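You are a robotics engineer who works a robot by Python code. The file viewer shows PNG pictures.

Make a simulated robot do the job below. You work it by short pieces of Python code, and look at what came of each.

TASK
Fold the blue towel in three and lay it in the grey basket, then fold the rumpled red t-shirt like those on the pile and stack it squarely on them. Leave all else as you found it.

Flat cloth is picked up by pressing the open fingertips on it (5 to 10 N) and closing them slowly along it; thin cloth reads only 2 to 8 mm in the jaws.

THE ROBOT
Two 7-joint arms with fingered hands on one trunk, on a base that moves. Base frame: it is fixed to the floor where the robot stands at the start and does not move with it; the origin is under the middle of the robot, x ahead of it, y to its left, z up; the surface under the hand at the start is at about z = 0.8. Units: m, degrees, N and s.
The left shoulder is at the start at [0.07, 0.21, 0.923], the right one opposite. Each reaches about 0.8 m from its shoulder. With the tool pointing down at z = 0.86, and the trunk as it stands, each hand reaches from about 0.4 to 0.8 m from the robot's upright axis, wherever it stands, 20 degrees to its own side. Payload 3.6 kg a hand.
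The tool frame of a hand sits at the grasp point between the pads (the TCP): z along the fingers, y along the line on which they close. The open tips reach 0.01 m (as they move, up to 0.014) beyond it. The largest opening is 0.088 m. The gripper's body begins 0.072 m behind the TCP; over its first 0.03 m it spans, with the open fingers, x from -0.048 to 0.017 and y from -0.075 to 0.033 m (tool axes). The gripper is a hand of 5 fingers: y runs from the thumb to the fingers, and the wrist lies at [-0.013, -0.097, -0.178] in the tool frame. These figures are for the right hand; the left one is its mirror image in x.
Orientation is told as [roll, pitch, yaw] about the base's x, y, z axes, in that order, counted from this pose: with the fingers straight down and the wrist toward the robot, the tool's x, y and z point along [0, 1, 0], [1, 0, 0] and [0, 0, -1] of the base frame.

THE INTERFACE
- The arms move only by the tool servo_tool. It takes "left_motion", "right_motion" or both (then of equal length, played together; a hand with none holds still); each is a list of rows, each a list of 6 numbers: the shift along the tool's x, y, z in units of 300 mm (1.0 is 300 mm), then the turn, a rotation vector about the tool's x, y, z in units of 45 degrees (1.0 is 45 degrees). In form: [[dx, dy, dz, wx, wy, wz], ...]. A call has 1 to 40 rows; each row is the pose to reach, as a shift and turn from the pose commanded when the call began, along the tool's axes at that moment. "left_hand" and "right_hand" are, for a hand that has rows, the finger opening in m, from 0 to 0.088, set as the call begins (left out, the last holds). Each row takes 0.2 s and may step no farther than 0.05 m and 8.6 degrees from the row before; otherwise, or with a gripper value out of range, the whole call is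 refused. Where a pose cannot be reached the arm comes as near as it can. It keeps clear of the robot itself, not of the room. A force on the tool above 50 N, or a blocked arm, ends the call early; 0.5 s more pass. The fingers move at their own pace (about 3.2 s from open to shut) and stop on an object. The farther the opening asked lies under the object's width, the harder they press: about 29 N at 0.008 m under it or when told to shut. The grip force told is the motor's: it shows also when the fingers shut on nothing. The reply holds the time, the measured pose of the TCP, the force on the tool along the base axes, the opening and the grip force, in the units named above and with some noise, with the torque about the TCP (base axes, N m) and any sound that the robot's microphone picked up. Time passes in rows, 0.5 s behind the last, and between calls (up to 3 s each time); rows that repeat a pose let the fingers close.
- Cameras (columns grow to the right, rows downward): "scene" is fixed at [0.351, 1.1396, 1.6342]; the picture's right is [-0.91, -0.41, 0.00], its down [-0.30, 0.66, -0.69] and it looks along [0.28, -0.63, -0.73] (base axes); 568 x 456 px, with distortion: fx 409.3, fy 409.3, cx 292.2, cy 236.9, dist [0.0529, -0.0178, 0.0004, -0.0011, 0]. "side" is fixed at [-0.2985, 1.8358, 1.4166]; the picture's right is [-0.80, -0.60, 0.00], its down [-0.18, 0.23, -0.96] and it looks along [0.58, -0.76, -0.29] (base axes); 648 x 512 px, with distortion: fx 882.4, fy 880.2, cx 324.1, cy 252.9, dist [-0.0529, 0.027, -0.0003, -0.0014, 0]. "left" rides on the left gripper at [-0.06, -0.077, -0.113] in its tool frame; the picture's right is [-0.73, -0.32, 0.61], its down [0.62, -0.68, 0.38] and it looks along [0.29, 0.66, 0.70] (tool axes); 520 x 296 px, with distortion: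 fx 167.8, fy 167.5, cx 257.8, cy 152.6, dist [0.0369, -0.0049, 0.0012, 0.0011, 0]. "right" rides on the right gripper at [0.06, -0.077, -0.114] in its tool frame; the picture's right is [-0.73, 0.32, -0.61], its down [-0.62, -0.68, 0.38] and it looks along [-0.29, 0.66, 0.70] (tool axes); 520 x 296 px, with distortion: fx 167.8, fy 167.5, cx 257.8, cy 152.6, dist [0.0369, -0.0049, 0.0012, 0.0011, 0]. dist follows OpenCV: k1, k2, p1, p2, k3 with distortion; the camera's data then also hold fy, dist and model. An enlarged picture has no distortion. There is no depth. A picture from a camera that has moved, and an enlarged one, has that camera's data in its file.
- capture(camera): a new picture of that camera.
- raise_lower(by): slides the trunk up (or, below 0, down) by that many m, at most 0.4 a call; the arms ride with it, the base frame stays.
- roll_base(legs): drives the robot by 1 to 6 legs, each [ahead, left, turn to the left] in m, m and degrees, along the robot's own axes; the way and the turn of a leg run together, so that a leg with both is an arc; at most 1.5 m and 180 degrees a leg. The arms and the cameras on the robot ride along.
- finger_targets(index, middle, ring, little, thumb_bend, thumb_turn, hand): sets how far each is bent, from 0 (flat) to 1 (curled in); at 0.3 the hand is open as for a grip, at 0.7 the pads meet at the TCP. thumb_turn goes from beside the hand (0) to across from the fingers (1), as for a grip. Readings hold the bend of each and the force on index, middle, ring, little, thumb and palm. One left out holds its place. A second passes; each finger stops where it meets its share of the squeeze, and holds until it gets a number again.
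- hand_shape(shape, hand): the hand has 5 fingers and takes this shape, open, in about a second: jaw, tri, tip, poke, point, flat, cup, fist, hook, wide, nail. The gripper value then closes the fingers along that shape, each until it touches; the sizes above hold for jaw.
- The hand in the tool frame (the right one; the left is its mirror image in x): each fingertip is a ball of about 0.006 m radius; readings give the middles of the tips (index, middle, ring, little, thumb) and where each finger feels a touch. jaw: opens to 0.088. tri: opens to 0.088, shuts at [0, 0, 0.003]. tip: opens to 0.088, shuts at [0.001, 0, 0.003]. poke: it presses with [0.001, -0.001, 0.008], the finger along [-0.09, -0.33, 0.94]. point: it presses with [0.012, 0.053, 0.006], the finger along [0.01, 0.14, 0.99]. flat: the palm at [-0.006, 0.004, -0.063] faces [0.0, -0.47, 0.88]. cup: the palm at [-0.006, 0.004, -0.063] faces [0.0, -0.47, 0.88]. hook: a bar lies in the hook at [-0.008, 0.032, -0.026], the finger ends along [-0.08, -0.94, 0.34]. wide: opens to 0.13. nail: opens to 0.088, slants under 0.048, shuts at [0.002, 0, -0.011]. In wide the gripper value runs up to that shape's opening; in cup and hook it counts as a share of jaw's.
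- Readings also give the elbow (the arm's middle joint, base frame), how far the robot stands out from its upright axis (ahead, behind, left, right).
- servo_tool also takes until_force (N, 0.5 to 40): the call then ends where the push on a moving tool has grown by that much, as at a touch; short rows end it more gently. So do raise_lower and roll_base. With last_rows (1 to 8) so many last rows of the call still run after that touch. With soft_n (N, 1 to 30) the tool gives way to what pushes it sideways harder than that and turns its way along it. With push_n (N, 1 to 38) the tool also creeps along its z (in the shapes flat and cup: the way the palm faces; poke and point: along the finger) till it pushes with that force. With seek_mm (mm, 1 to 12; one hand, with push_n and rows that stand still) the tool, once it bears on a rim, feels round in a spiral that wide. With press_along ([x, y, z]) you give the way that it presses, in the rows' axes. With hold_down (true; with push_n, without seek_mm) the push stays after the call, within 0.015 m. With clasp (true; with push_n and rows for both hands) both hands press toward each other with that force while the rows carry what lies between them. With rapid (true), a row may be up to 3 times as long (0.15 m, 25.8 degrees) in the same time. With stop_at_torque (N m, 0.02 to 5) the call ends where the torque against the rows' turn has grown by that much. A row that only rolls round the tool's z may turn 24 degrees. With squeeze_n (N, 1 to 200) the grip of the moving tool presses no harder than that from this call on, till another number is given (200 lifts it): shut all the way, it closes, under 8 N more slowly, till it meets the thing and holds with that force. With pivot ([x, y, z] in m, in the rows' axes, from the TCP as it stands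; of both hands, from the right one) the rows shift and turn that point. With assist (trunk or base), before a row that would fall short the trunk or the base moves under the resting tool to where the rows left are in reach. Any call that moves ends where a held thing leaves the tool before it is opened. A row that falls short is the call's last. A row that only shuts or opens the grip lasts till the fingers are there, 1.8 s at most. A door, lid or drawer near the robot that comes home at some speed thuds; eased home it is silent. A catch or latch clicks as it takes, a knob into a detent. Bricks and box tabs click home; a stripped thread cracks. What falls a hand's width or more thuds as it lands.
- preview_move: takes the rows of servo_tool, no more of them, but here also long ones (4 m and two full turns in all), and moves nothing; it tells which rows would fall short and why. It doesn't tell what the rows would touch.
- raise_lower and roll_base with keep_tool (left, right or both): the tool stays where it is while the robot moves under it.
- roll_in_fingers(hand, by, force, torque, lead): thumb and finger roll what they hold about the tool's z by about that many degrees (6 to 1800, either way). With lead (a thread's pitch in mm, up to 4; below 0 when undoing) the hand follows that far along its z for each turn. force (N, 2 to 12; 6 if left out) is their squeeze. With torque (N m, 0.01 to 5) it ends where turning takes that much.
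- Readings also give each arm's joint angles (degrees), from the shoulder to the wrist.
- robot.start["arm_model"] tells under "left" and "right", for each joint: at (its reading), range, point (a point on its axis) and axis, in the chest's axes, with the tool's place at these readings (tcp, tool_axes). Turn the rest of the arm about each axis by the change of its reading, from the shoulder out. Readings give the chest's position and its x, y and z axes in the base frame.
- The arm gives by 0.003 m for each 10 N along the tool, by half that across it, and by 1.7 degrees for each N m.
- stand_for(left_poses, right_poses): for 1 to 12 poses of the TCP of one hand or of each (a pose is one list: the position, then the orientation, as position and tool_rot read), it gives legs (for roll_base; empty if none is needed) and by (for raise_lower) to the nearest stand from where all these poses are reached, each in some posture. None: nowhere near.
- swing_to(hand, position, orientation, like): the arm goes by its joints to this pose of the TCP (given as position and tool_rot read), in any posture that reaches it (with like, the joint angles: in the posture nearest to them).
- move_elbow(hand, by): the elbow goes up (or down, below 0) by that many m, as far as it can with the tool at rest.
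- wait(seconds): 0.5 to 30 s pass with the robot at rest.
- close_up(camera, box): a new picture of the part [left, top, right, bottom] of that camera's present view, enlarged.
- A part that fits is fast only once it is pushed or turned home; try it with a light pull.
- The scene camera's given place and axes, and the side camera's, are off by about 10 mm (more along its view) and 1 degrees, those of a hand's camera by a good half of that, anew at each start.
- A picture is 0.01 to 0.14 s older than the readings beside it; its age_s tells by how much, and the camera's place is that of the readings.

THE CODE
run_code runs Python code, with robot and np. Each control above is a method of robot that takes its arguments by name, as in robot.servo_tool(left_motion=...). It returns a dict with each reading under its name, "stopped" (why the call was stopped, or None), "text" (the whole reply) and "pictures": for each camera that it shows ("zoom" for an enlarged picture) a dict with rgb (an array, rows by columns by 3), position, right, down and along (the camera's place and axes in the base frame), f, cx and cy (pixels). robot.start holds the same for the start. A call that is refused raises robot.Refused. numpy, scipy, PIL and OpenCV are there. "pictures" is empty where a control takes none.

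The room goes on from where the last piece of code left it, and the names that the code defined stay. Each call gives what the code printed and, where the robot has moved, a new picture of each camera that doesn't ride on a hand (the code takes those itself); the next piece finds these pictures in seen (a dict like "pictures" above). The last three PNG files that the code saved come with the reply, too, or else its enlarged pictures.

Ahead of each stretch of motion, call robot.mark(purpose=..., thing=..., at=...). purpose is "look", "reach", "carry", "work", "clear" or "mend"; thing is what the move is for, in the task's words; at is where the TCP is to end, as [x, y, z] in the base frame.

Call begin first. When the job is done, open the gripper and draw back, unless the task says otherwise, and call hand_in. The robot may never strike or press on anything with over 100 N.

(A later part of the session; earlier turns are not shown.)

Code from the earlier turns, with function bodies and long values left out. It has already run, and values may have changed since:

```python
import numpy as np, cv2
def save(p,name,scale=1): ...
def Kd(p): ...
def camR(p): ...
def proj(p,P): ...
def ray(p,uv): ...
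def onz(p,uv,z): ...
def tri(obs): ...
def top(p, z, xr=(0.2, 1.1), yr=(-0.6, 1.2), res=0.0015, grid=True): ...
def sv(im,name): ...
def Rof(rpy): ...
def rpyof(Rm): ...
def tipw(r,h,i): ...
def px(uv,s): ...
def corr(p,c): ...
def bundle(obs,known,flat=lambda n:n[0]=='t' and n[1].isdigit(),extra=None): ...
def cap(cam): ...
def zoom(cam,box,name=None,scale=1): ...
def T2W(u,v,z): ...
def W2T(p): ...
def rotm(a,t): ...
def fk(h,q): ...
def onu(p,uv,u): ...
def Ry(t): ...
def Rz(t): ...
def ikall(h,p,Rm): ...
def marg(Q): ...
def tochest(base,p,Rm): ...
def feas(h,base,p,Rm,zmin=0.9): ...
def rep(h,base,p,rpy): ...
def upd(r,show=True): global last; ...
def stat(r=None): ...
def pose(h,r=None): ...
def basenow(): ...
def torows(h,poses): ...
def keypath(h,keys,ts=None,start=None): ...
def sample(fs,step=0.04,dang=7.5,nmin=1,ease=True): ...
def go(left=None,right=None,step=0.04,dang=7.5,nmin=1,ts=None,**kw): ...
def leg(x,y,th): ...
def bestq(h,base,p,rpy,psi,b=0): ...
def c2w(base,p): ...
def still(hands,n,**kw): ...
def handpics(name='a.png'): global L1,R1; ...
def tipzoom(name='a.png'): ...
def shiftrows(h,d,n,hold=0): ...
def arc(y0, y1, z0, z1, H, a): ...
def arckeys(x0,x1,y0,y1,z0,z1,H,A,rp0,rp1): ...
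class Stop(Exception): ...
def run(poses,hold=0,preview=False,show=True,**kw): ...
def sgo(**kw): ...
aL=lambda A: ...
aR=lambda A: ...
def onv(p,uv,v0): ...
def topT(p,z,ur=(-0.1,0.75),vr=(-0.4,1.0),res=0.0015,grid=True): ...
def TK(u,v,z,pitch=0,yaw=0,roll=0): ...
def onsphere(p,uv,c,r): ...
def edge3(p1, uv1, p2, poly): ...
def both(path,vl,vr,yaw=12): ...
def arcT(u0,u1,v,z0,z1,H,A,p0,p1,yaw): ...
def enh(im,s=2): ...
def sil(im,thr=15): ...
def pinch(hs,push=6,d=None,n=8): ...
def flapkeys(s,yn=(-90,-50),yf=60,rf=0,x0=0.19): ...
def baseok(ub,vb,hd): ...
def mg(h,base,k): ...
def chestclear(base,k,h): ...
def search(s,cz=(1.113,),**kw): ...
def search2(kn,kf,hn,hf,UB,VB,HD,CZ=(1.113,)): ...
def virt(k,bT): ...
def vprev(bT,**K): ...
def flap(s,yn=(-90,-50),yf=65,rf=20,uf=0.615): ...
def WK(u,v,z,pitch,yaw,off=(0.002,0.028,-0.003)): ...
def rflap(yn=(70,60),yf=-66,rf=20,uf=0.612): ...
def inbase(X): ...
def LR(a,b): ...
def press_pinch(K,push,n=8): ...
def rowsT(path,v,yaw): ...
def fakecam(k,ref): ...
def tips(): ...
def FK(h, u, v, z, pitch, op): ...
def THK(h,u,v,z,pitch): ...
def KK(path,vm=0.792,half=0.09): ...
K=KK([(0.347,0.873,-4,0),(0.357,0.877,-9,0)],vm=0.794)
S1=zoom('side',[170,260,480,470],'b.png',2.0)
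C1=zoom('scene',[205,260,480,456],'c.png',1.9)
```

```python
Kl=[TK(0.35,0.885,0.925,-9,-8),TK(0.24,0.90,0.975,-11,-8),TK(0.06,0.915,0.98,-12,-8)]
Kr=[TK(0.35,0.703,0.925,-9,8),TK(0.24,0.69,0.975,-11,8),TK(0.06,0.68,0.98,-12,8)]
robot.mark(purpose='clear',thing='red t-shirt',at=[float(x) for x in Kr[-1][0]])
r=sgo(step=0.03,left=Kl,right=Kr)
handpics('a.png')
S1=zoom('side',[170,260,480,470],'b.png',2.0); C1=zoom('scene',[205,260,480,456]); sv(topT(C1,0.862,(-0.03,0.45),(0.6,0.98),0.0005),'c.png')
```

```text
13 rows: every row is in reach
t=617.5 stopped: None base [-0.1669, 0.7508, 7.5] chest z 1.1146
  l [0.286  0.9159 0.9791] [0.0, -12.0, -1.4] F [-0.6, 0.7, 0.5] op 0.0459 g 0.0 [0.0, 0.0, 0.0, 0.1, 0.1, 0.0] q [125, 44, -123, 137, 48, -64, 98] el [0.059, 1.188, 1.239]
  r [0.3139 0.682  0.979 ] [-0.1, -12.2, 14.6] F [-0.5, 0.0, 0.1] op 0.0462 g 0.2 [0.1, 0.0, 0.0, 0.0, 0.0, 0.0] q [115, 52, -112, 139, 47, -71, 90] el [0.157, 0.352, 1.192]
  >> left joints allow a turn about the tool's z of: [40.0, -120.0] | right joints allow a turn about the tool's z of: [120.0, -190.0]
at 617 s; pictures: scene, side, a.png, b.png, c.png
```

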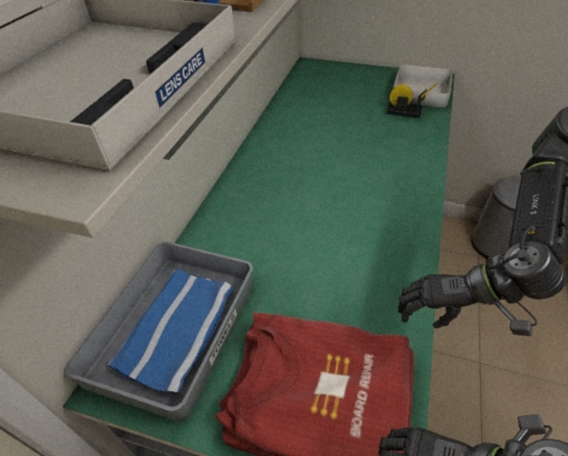

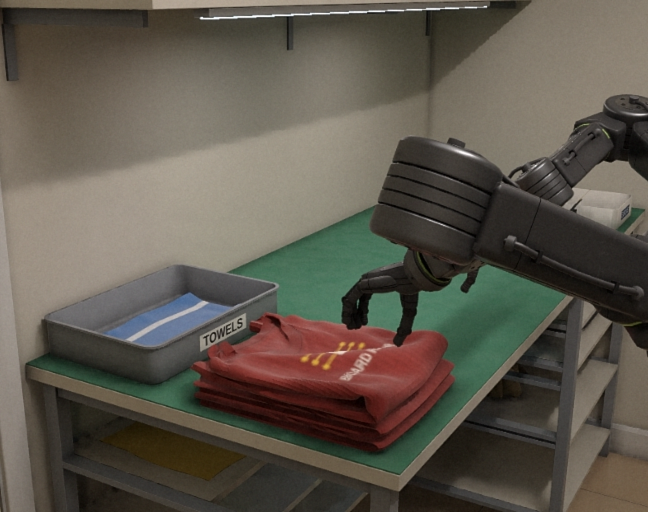

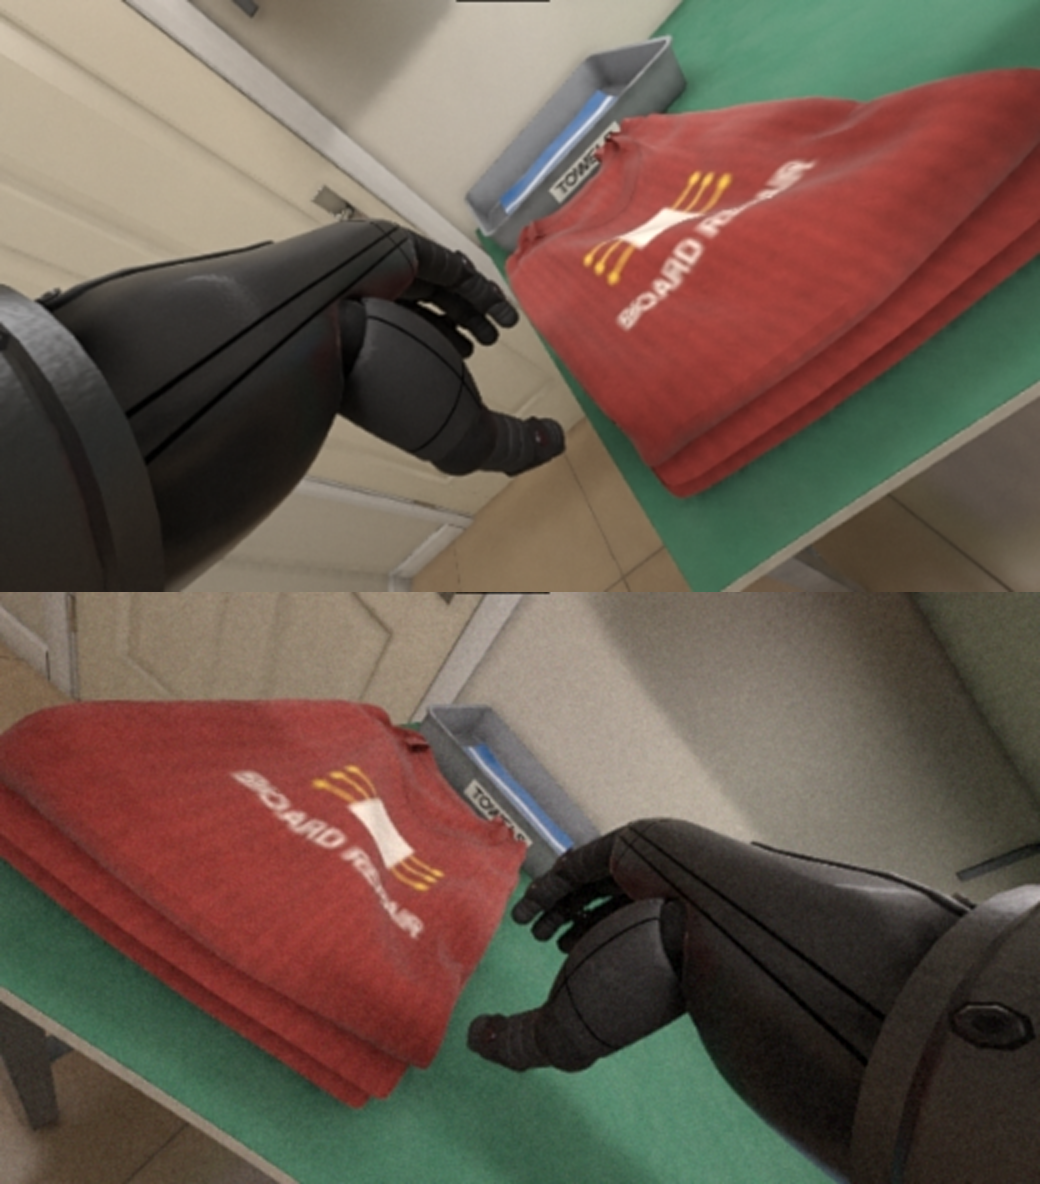

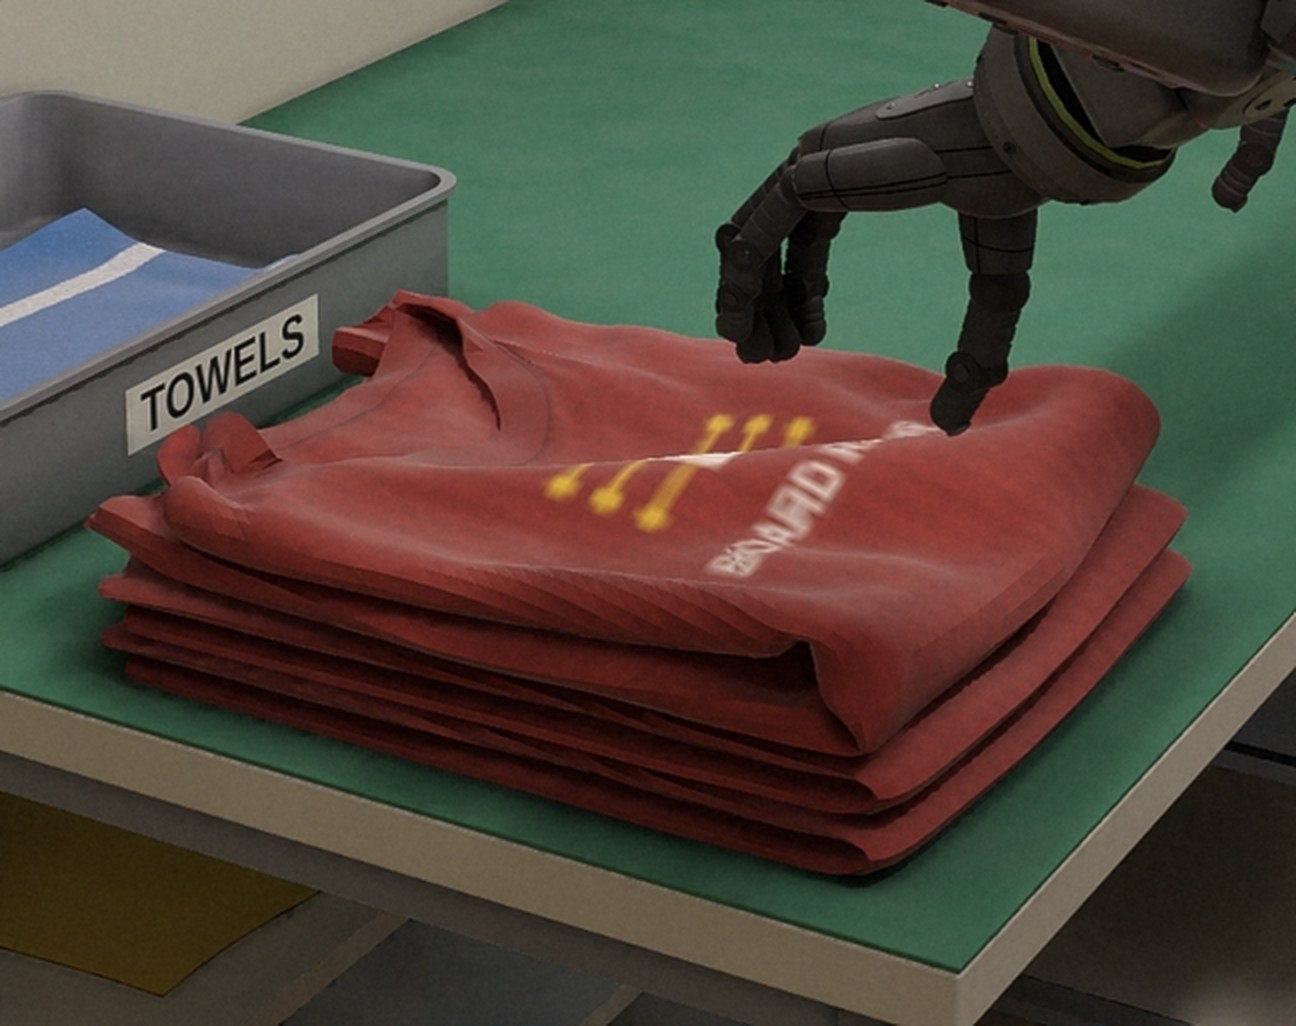

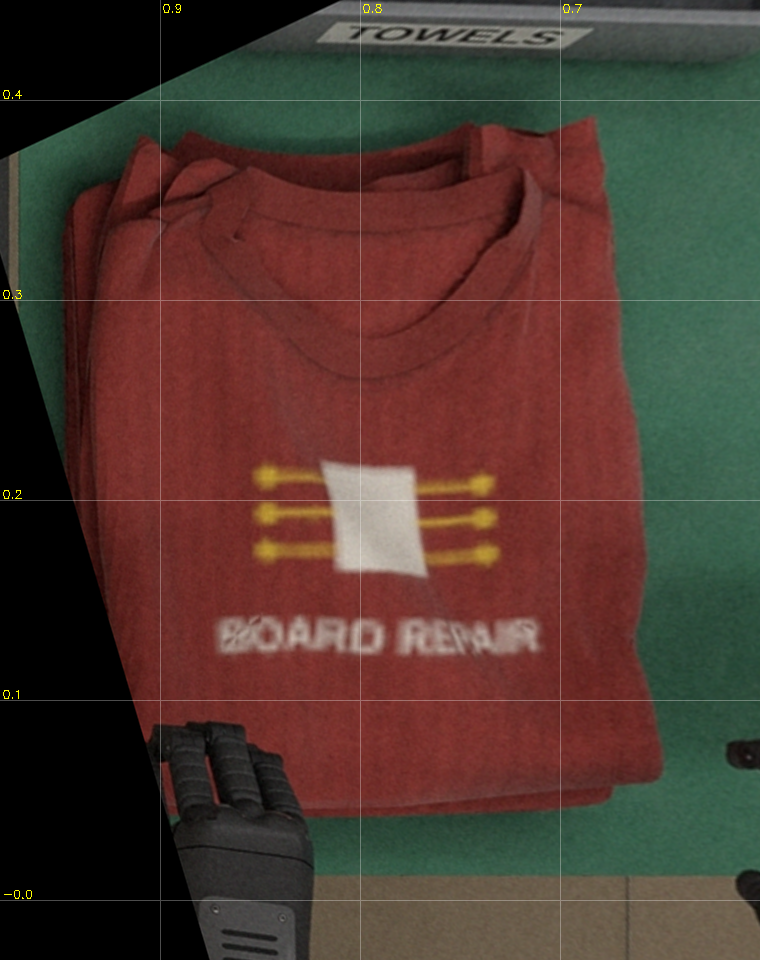

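```python
S2=zoom('side',[185,300,305,400],'a.png',2.0); C2=zoom('scene',[210,305,320,456],'b.png',2.2)
Lz=zoom('left',[245,45,345,150],'c.png',2)
```

```text
at 617 s; pictures: a.png, b.png, c.png
```

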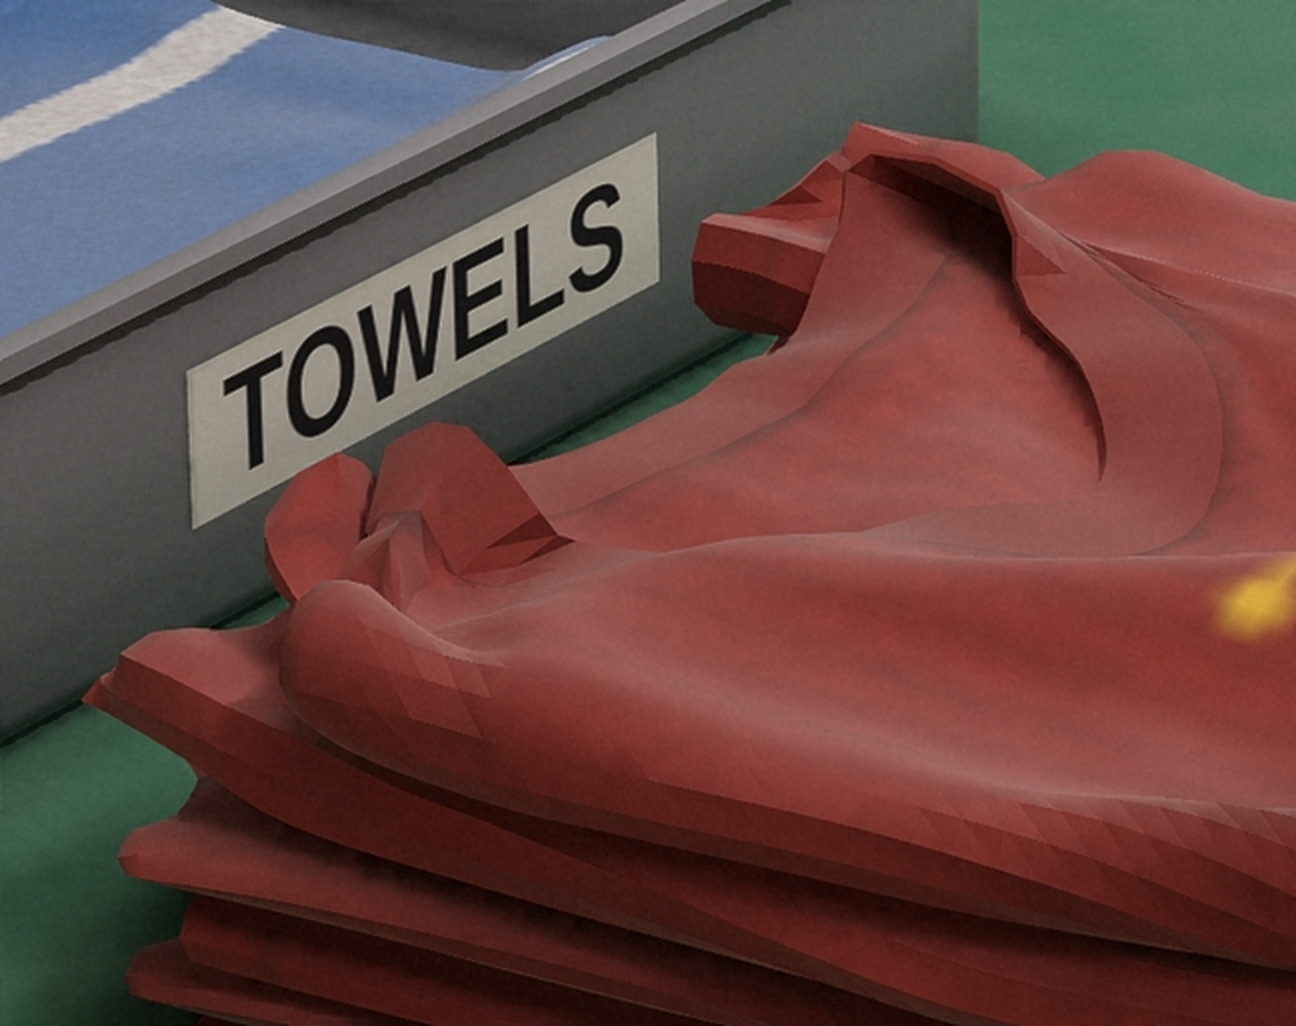

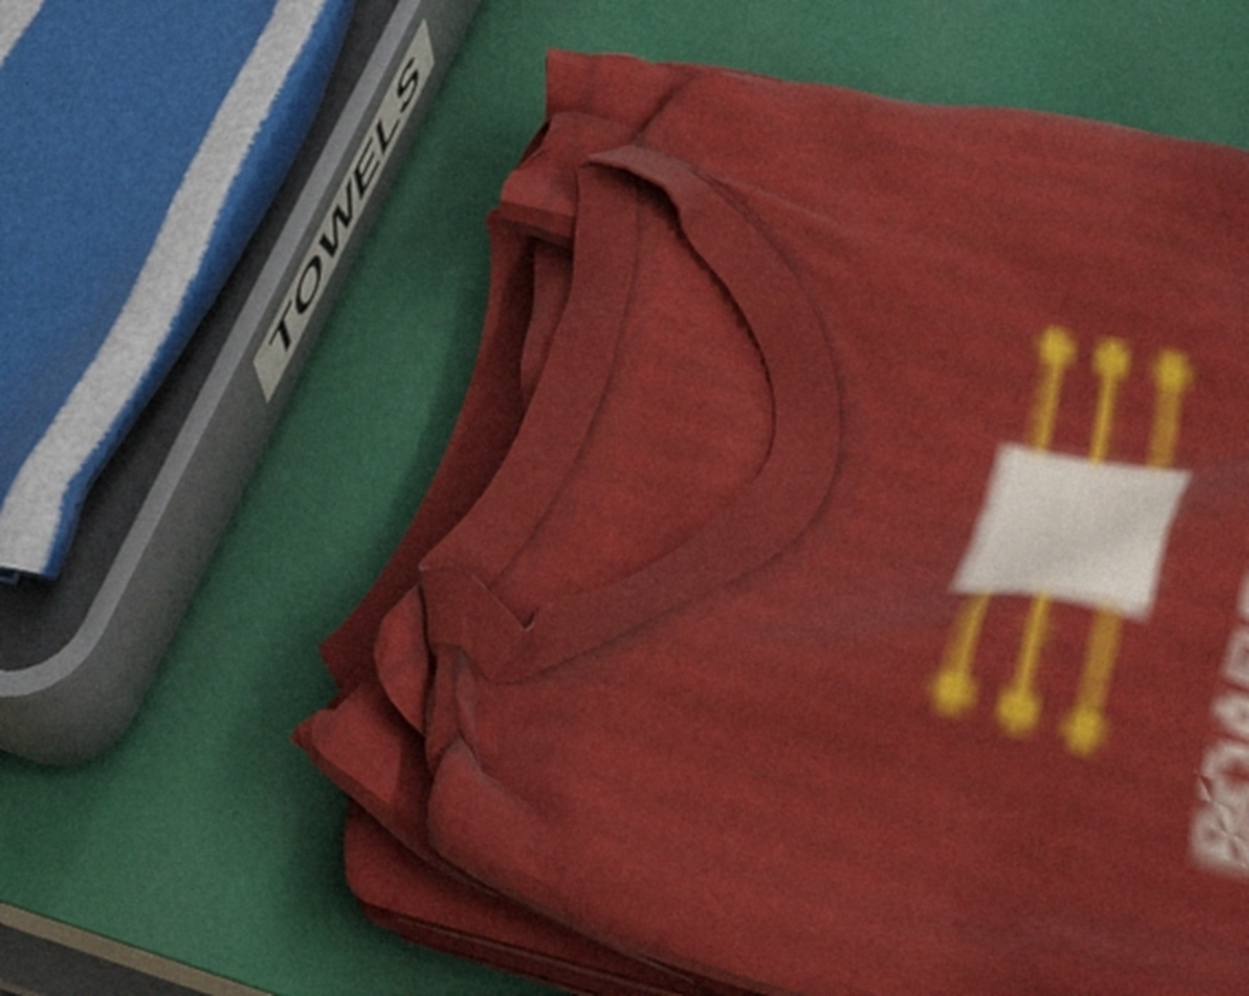

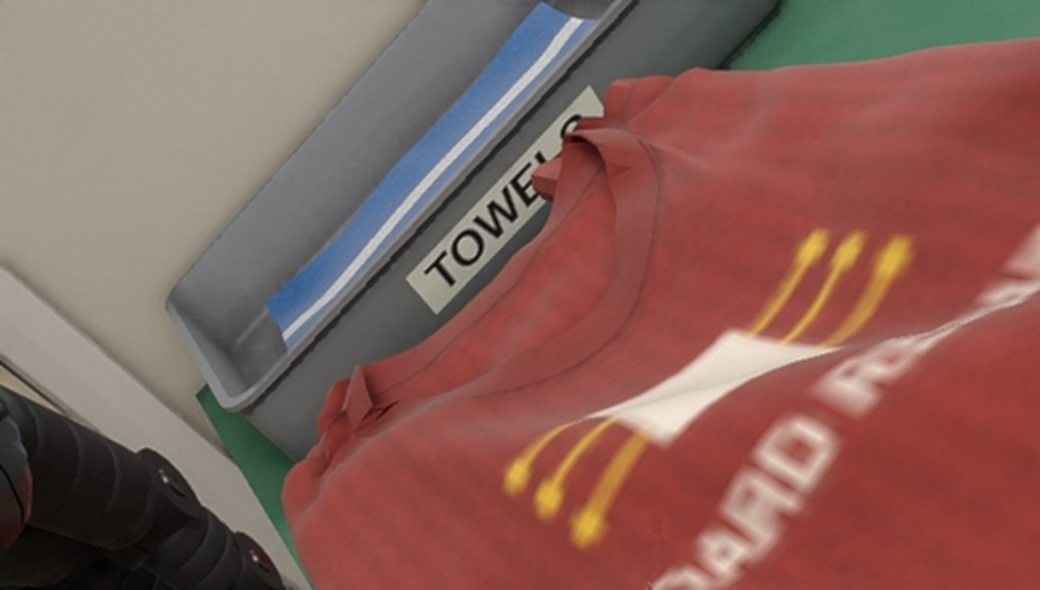

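```python
for nm,s_,c_,l_ in[('R tip',(846,174),(580,167),(563,141)),('R ridge',(1003,190),(676,205),None),('L tip top',(432,423),(421,569),(359,366)),('L kink',(572,541),(530,627),(388,408)),('hem L corner',(84,698),(293,737),None),('hem R tube',(712,213),(503,200),(537,170)),('hem R corner',(860,123),(549,50),(610,83)),('L flap curl',(337,454),(415,588),(346,379)),('L shoulder',(335,582),(462,740),None),('R shoulder',(1120,152),(700,68),(697,69))]:
    obs=[(S2,np.array(s_)/2),(C2,np.array(c_)/2.2)]+([(Lz,np.array(l_)/2)] if l_ else [])
    X,res=tri(obs); print(nm,np.round(W2T(X),4),np.round(res,1).tolist())
```

```text
R tip [0.3635 0.7291 0.8752] [[1.8, -1.9], [-1.0, 0.0], [0.2, 1.0]]
R ridge [0.3287 0.7362 0.8809] [[0.1, 0.1], [-0.3, 0.1]]
L tip top [0.3591 0.8586 0.8761] [[-11.2, 4.2], [6.0, -3.4], [-1.1, -0.2]]
L kink [0.3278 0.8632 0.8661] [[-5.7, 0.7], [2.7, -2.0], [-0.3, 0.6]]
hem L corner [0.3875 0.9046 0.8428] [[0.6, 0.1], [-0.5, 0.1]]
hem R tube [0.3844 0.7395 0.8659] [[-0.6, 3.1], [1.3, -2.6], [-1.4, 1.0]]
hem R corner [0.3897 0.6874 0.8658] [[-1.8, -2.4], [-0.4, 1.7], [1.3, -0.7]]
L flap curl [0.364  0.8668 0.8735] [[7.6, 2.2], [-3.3, -0.0], [-0.8, 0.1]]
L shoulder [0.3369 0.9027 0.8726] [[10.5, -0.3], [-5.2, 1.9]]
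R shoulder [0.3412 0.678  0.8653] [[2.9, 1.7], [-0.7, -0.8], [-1.1, 0.5]]
at 617 s; pictures: none, as the robot has not moved
```

```python
Kl=[TK(0.22,0.907,0.955,-6,-8),TK(0.322,0.905,0.905,-1,-8),TK(0.329,0.905,0.867,0,-8)]
Kr=[TK(0.22,0.688,0.955,-6,8),TK(0.325,0.692,0.902,-1,8),TK(0.332,0.692,0.863,0,8)]
robot.mark(purpose='reach',thing='red t-shirt',at=[float(x) for x in Kr[-1][0]])
r=sgo(step=0.025,left=Kl,right=Kr,left_hand=0.032,right_hand=0.032)
tips()
tipzoom('a.png')
S2=zoom('side',[185,280,325,400],'b.png',2.0)
```

```text
14 rows: every row is in reach
t=620.8 stopped: None base [-0.1669, 0.7508, 7.5] chest z 1.1151
  l [0.5562 0.9373 0.8678] [0.2, -0.1, -1.4] F [-0.9, 0.0, 0.2] op 0.0315 g 0.1 [0.1, 0.1, 0.0, 0.0, 0.0, 0.1] q [92, 10, -115, 43, 91, -41, 32] el [0.182, 1.034, 1.114]
  r [0.5836 0.7269 0.8632] [0.1, -0.1, 15.0] F [-0.1, 0.2, 0.5] op 0.0327 g 0.0 [0.0, 0.0, 0.0, 0.1, 0.0, 0.0] q [89, 15, -107, 45, 82, -44, 32] el [0.243, 0.541, 1.102]
  >> left joints allow a turn about the tool's z of: [20.0, -40.0] | right joints allow a turn about the tool's z of: [40.0, -20.0]
left [0.33   0.905  0.8678] [0.1, 0.1, 0.0, 0.0, 0.0, 0.1]
[[0.35, 0.8967, 0.8654], [0.353, 0.9113, 0.8637], [0.3556, 0.9246, 0.867], [0.359, 0.9369, 0.878], [0.3068, 0.9073, 0.866]]
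right [0.3327 0.6928 0.8632] [0.0, 0.0, 0.0, 0.1, 0.0, 0.0]
[[0.3539, 0.7012, 0.8603], [0.3562, 0.6867, 0.8592], [0.3572, 0.6725, 0.8632], [0.3623, 0.6609, 0.8731], [0.3098, 0.6901, 0.8612]]
at 621 s; pictures: scene, side, a.png, b.png
```

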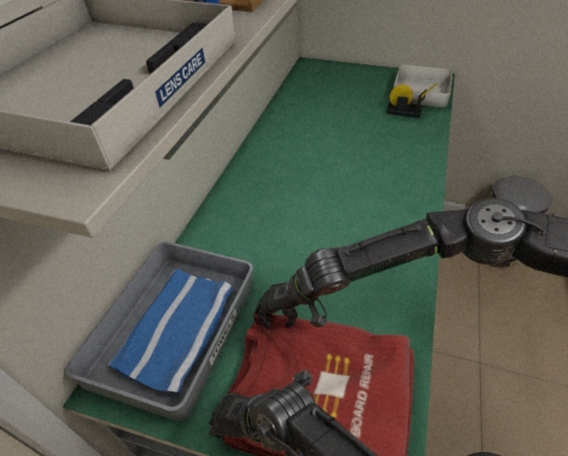

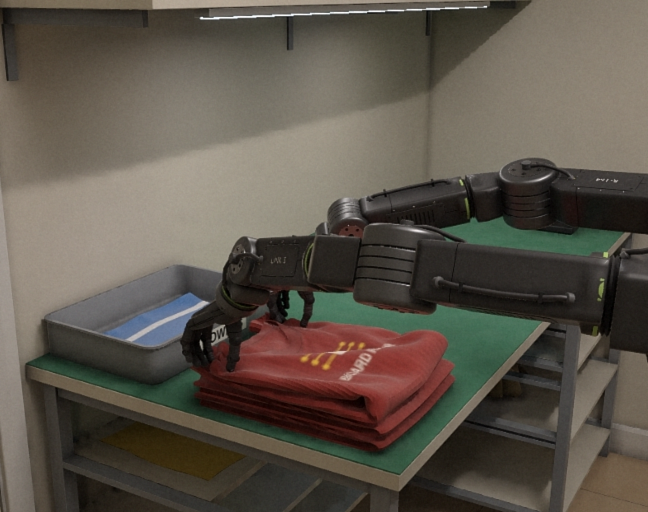

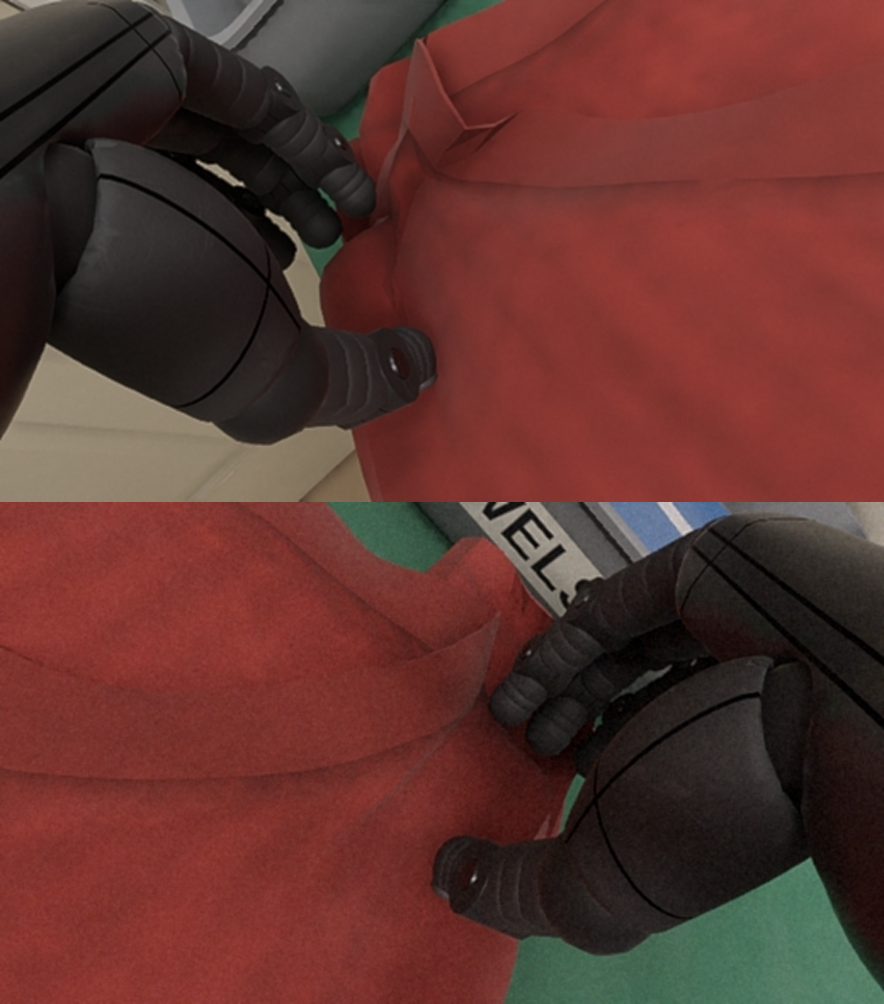

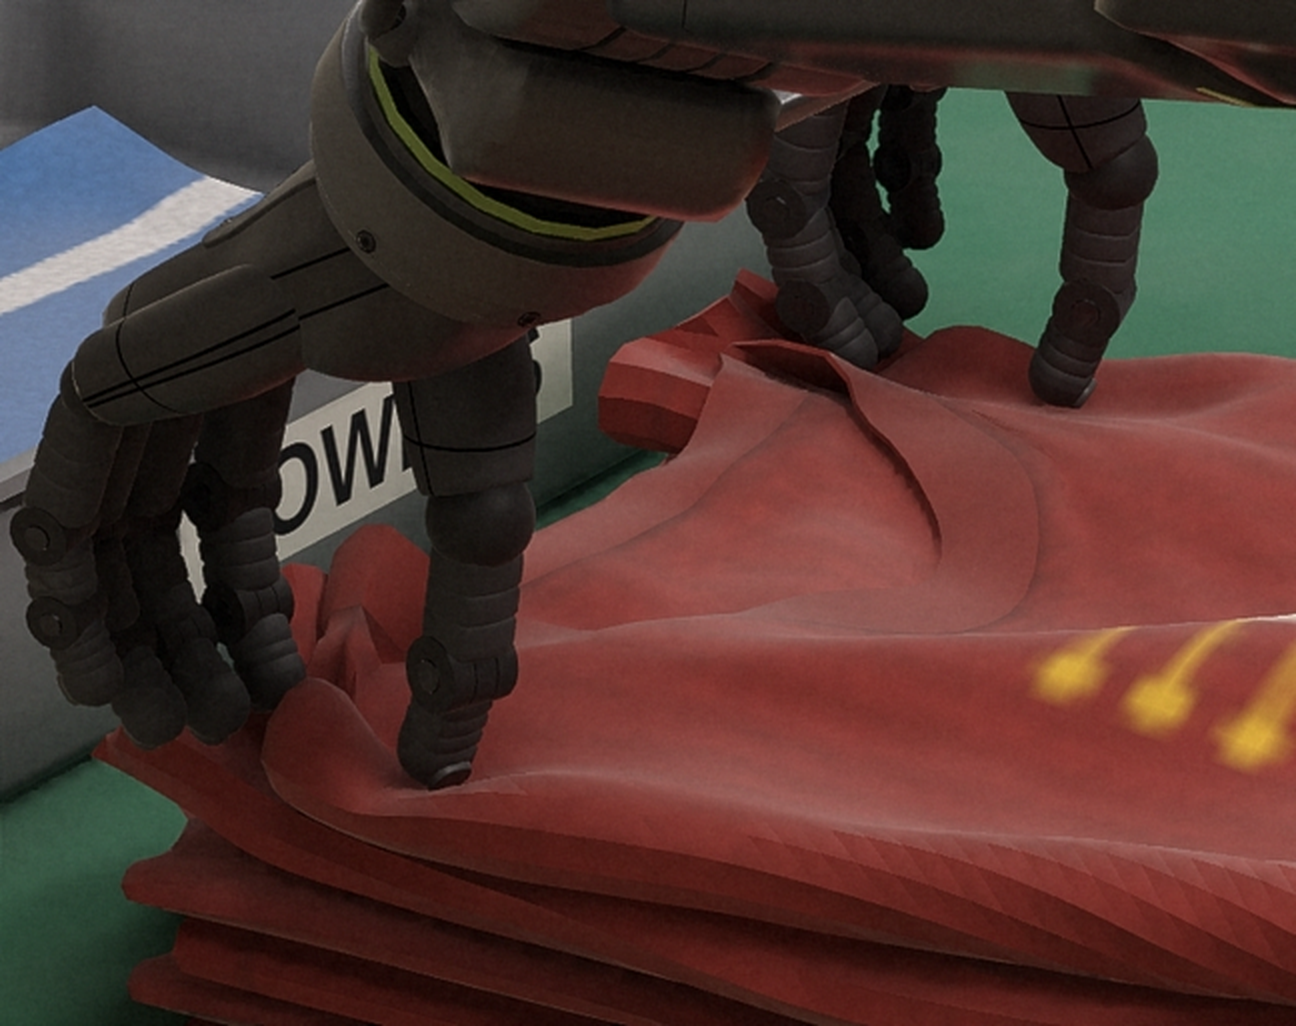

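```python
robot.mark(purpose='work',thing='red t-shirt',at=[float(x) for x in TK(0.334,0.693,0.875)[0]])
r=go(left=[TK(0.330,0.905,0.860,-4,-8)],right=[TK(0.333,0.693,0.8565,-4,8)],step=0.003,show=False)
try:
    r=run({h:shiftrows(h,[0,0,0],4) for h in('left','right')},left_hand=0.0,right_hand=0.0)
    r=go(left=[TK(0.333,0.905,0.880,-4,-8)],right=[TK(0.335,0.693,0.878,-4,8)],step=0.006)
except Stop as e: print(e)
tipzoom('a.png')
S2=zoom('side',[185,280,325,400],'b.png',2.0)
```

```text
t=625.2 stopped: None base [-0.1669, 0.7508, 7.5] chest z 1.1153
  l [0.5556 0.9376 0.8604] [0.1, -4.1, -1.3] F [-0.8, 0.4, 1.4] op 0.0 g 28.9 [0.0, 0.0, 0.1, 0.0, 0.0, 0.1] q [93, 12, -119, 49, 84, -36, 41] el [0.179, 1.047, 1.117]
  r [0.5831 0.7276 0.8574] [0.1, -4.0, 14.6] F [-0.7, 0.7, 2.2] op 0.0 g 29.5 [0.1, 0.0, 0.0, 0.0, 0.1, 0.1] q [90, 17, -111, 51, 77, -38, 41] el [0.243, 0.529, 1.105]
  >> left_mean force: [-0.67, -0.24, 1.7] | right_mean force: [-1.49, 0.0, 3.68] | left joints allow a turn about the tool's z of: [30.0, -50.0] | right joints allow a turn about the tool's z of: [50.0, -30.0]
t=626.7 stopped: None base [-0.1669, 0.7508, 7.5] chest z 1.1153
  l [0.5596 0.938  0.8792] [0.0, -4.0, -1.3] F [-1.0, 0.6, -0.5] op 0.0 g 29.1 [0.1, 0.0, 0.0, 0.0, 0.0, 0.0] q [94, 12, -117, 49, 85, -38, 39] el [0.179, 1.047, 1.124]
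  r [0.5862 0.7273 0.8762] [0.1, -3.9, 14.5] F [-0.8, -0.3, -0.5] op 0.0 g 28.7 [0.0, 0.0, 0.0, 0.0, 0.0, 0.1] q [92, 17, -110, 51, 78, -40, 39] el [0.243, 0.528, 1.114]
  >> left joints allow a turn about the tool's z of: [30.0, -40.0] | right joints allow a turn about the tool's z of: [50.0, -30.0]
at 627 s; pictures: scene, side, a.png, b.png
```

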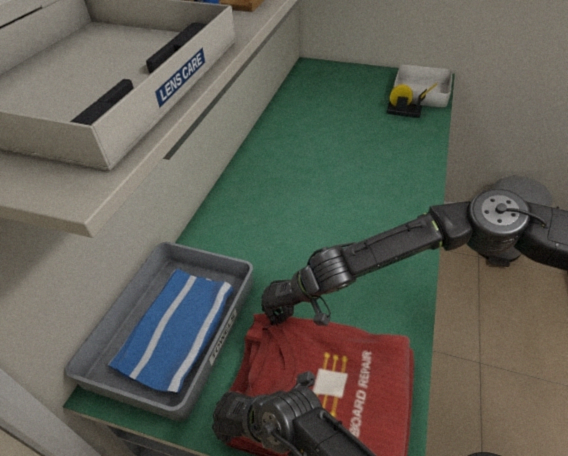

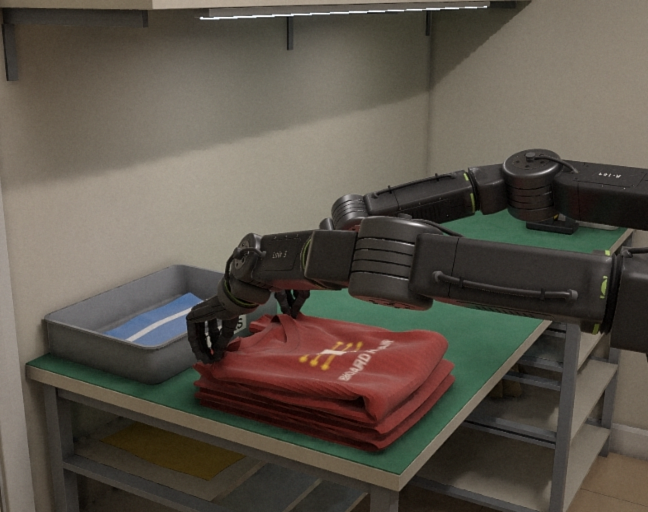

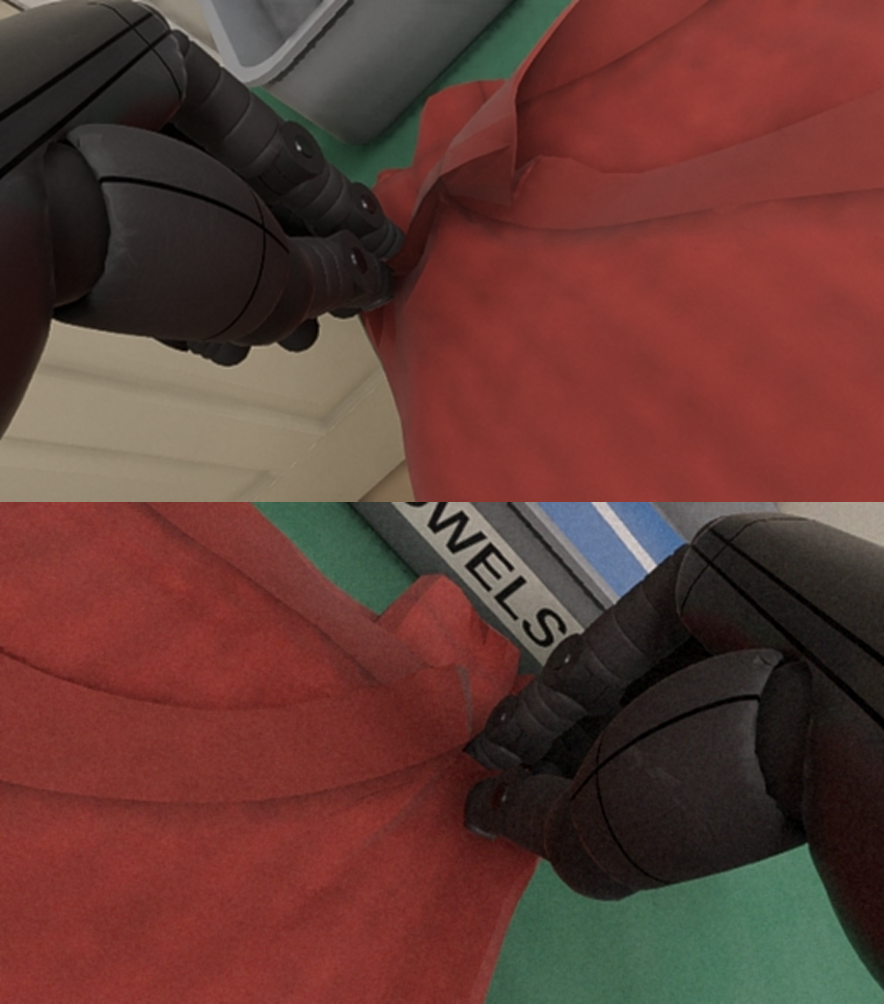

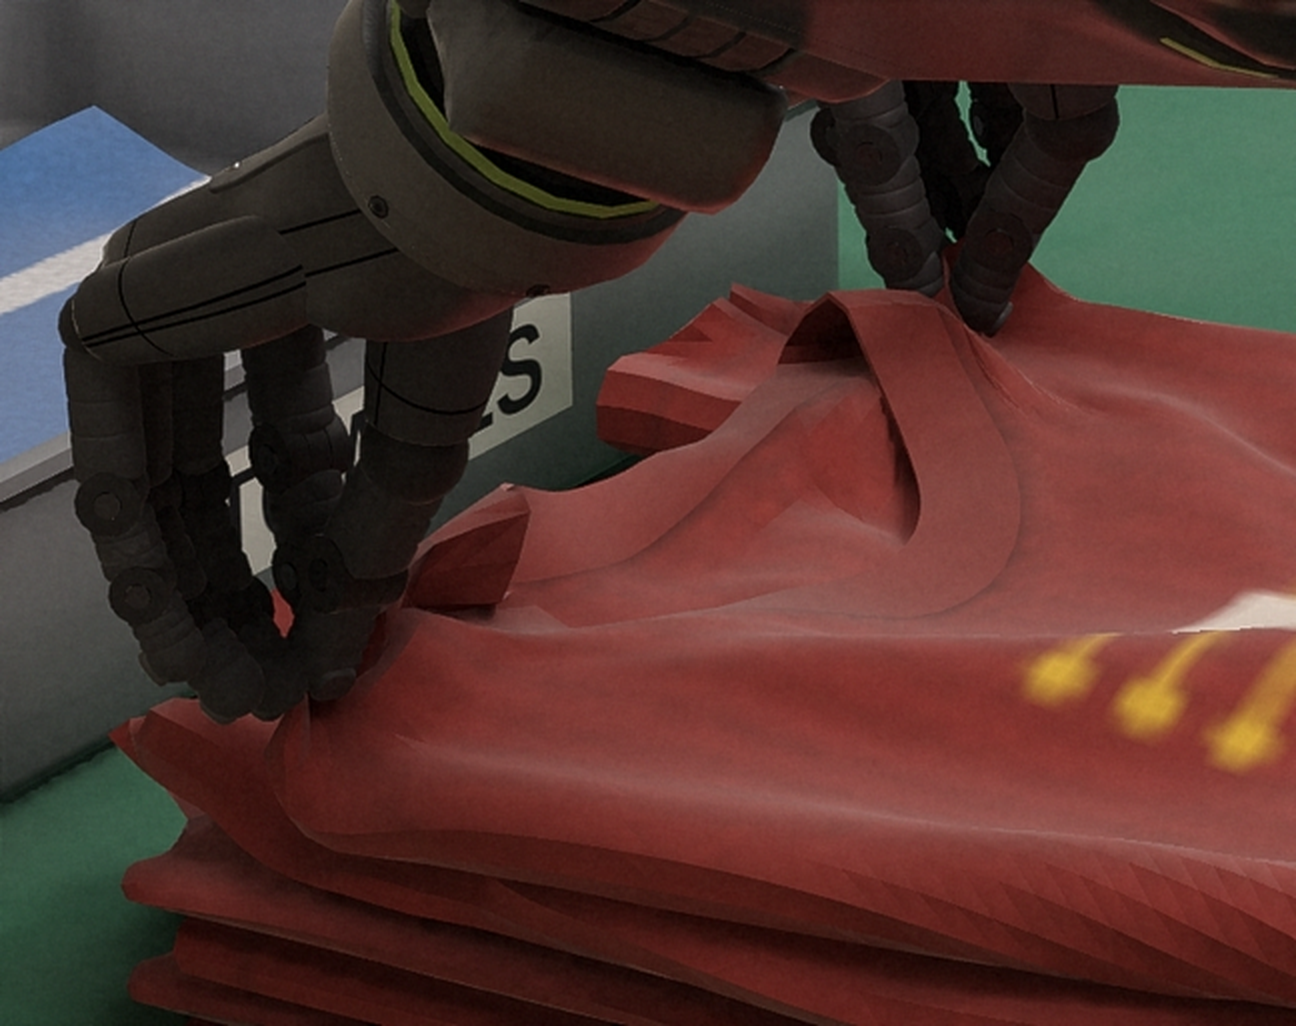

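```python
robot.mark(purpose='work',thing='red t-shirt',at=[float(x) for x in TK(0.356,0.693,0.885)[0]])
try: r=sgo(left=[TK(0.344,0.905,0.889,-7,-8),TK(0.357,0.905,0.886,-10,-8)],right=[TK(0.345,0.692,0.888,-7,8),TK(0.356,0.691,0.885,-10,8)],step=0.005)
except Stop as e: print(e)
tipzoom('a.png')
S1=zoom('side',[170,260,480,470],'b.png',2.0); C1=zoom('scene',[205,260,480,456]); sv(topT(C1,0.862,(-0.03,0.45),(0.6,0.98),0.0005),'c.png')
```

```text
7 rows: every row is in reach
t=629.5 stopped: None base [-0.1669, 0.7508, 7.5] chest z 1.1153
  l [0.5819 0.9405 0.8859] [-0.3, -9.9, -1.2] F [-1.1, 0.0, 0.3] op 0.0 g 29.5 [0.0, 0.0, 0.1, 0.0, 0.1, 0.0] q [93, 11, -117, 45, 81, -32, 41] el [0.181, 1.041, 1.117]
  r [0.6063 0.7282 0.8855] [-0.2, -9.9, 14.9] F [-0.5, 0.1, -0.2] op 0.0 g 29.0 [0.0, 0.0, 0.0, 0.0, 0.0, 0.1] q [91, 17, -110, 50, 73, -35, 42] el [0.243, 0.529, 1.111]
  >> left joints allow a turn about the tool's z of: [10.0, -40.0] | right joints allow a turn about the tool's z of: [50.0, -10.0]
at 630 s; pictures: scene, side, a.png, b.png, c.png
```

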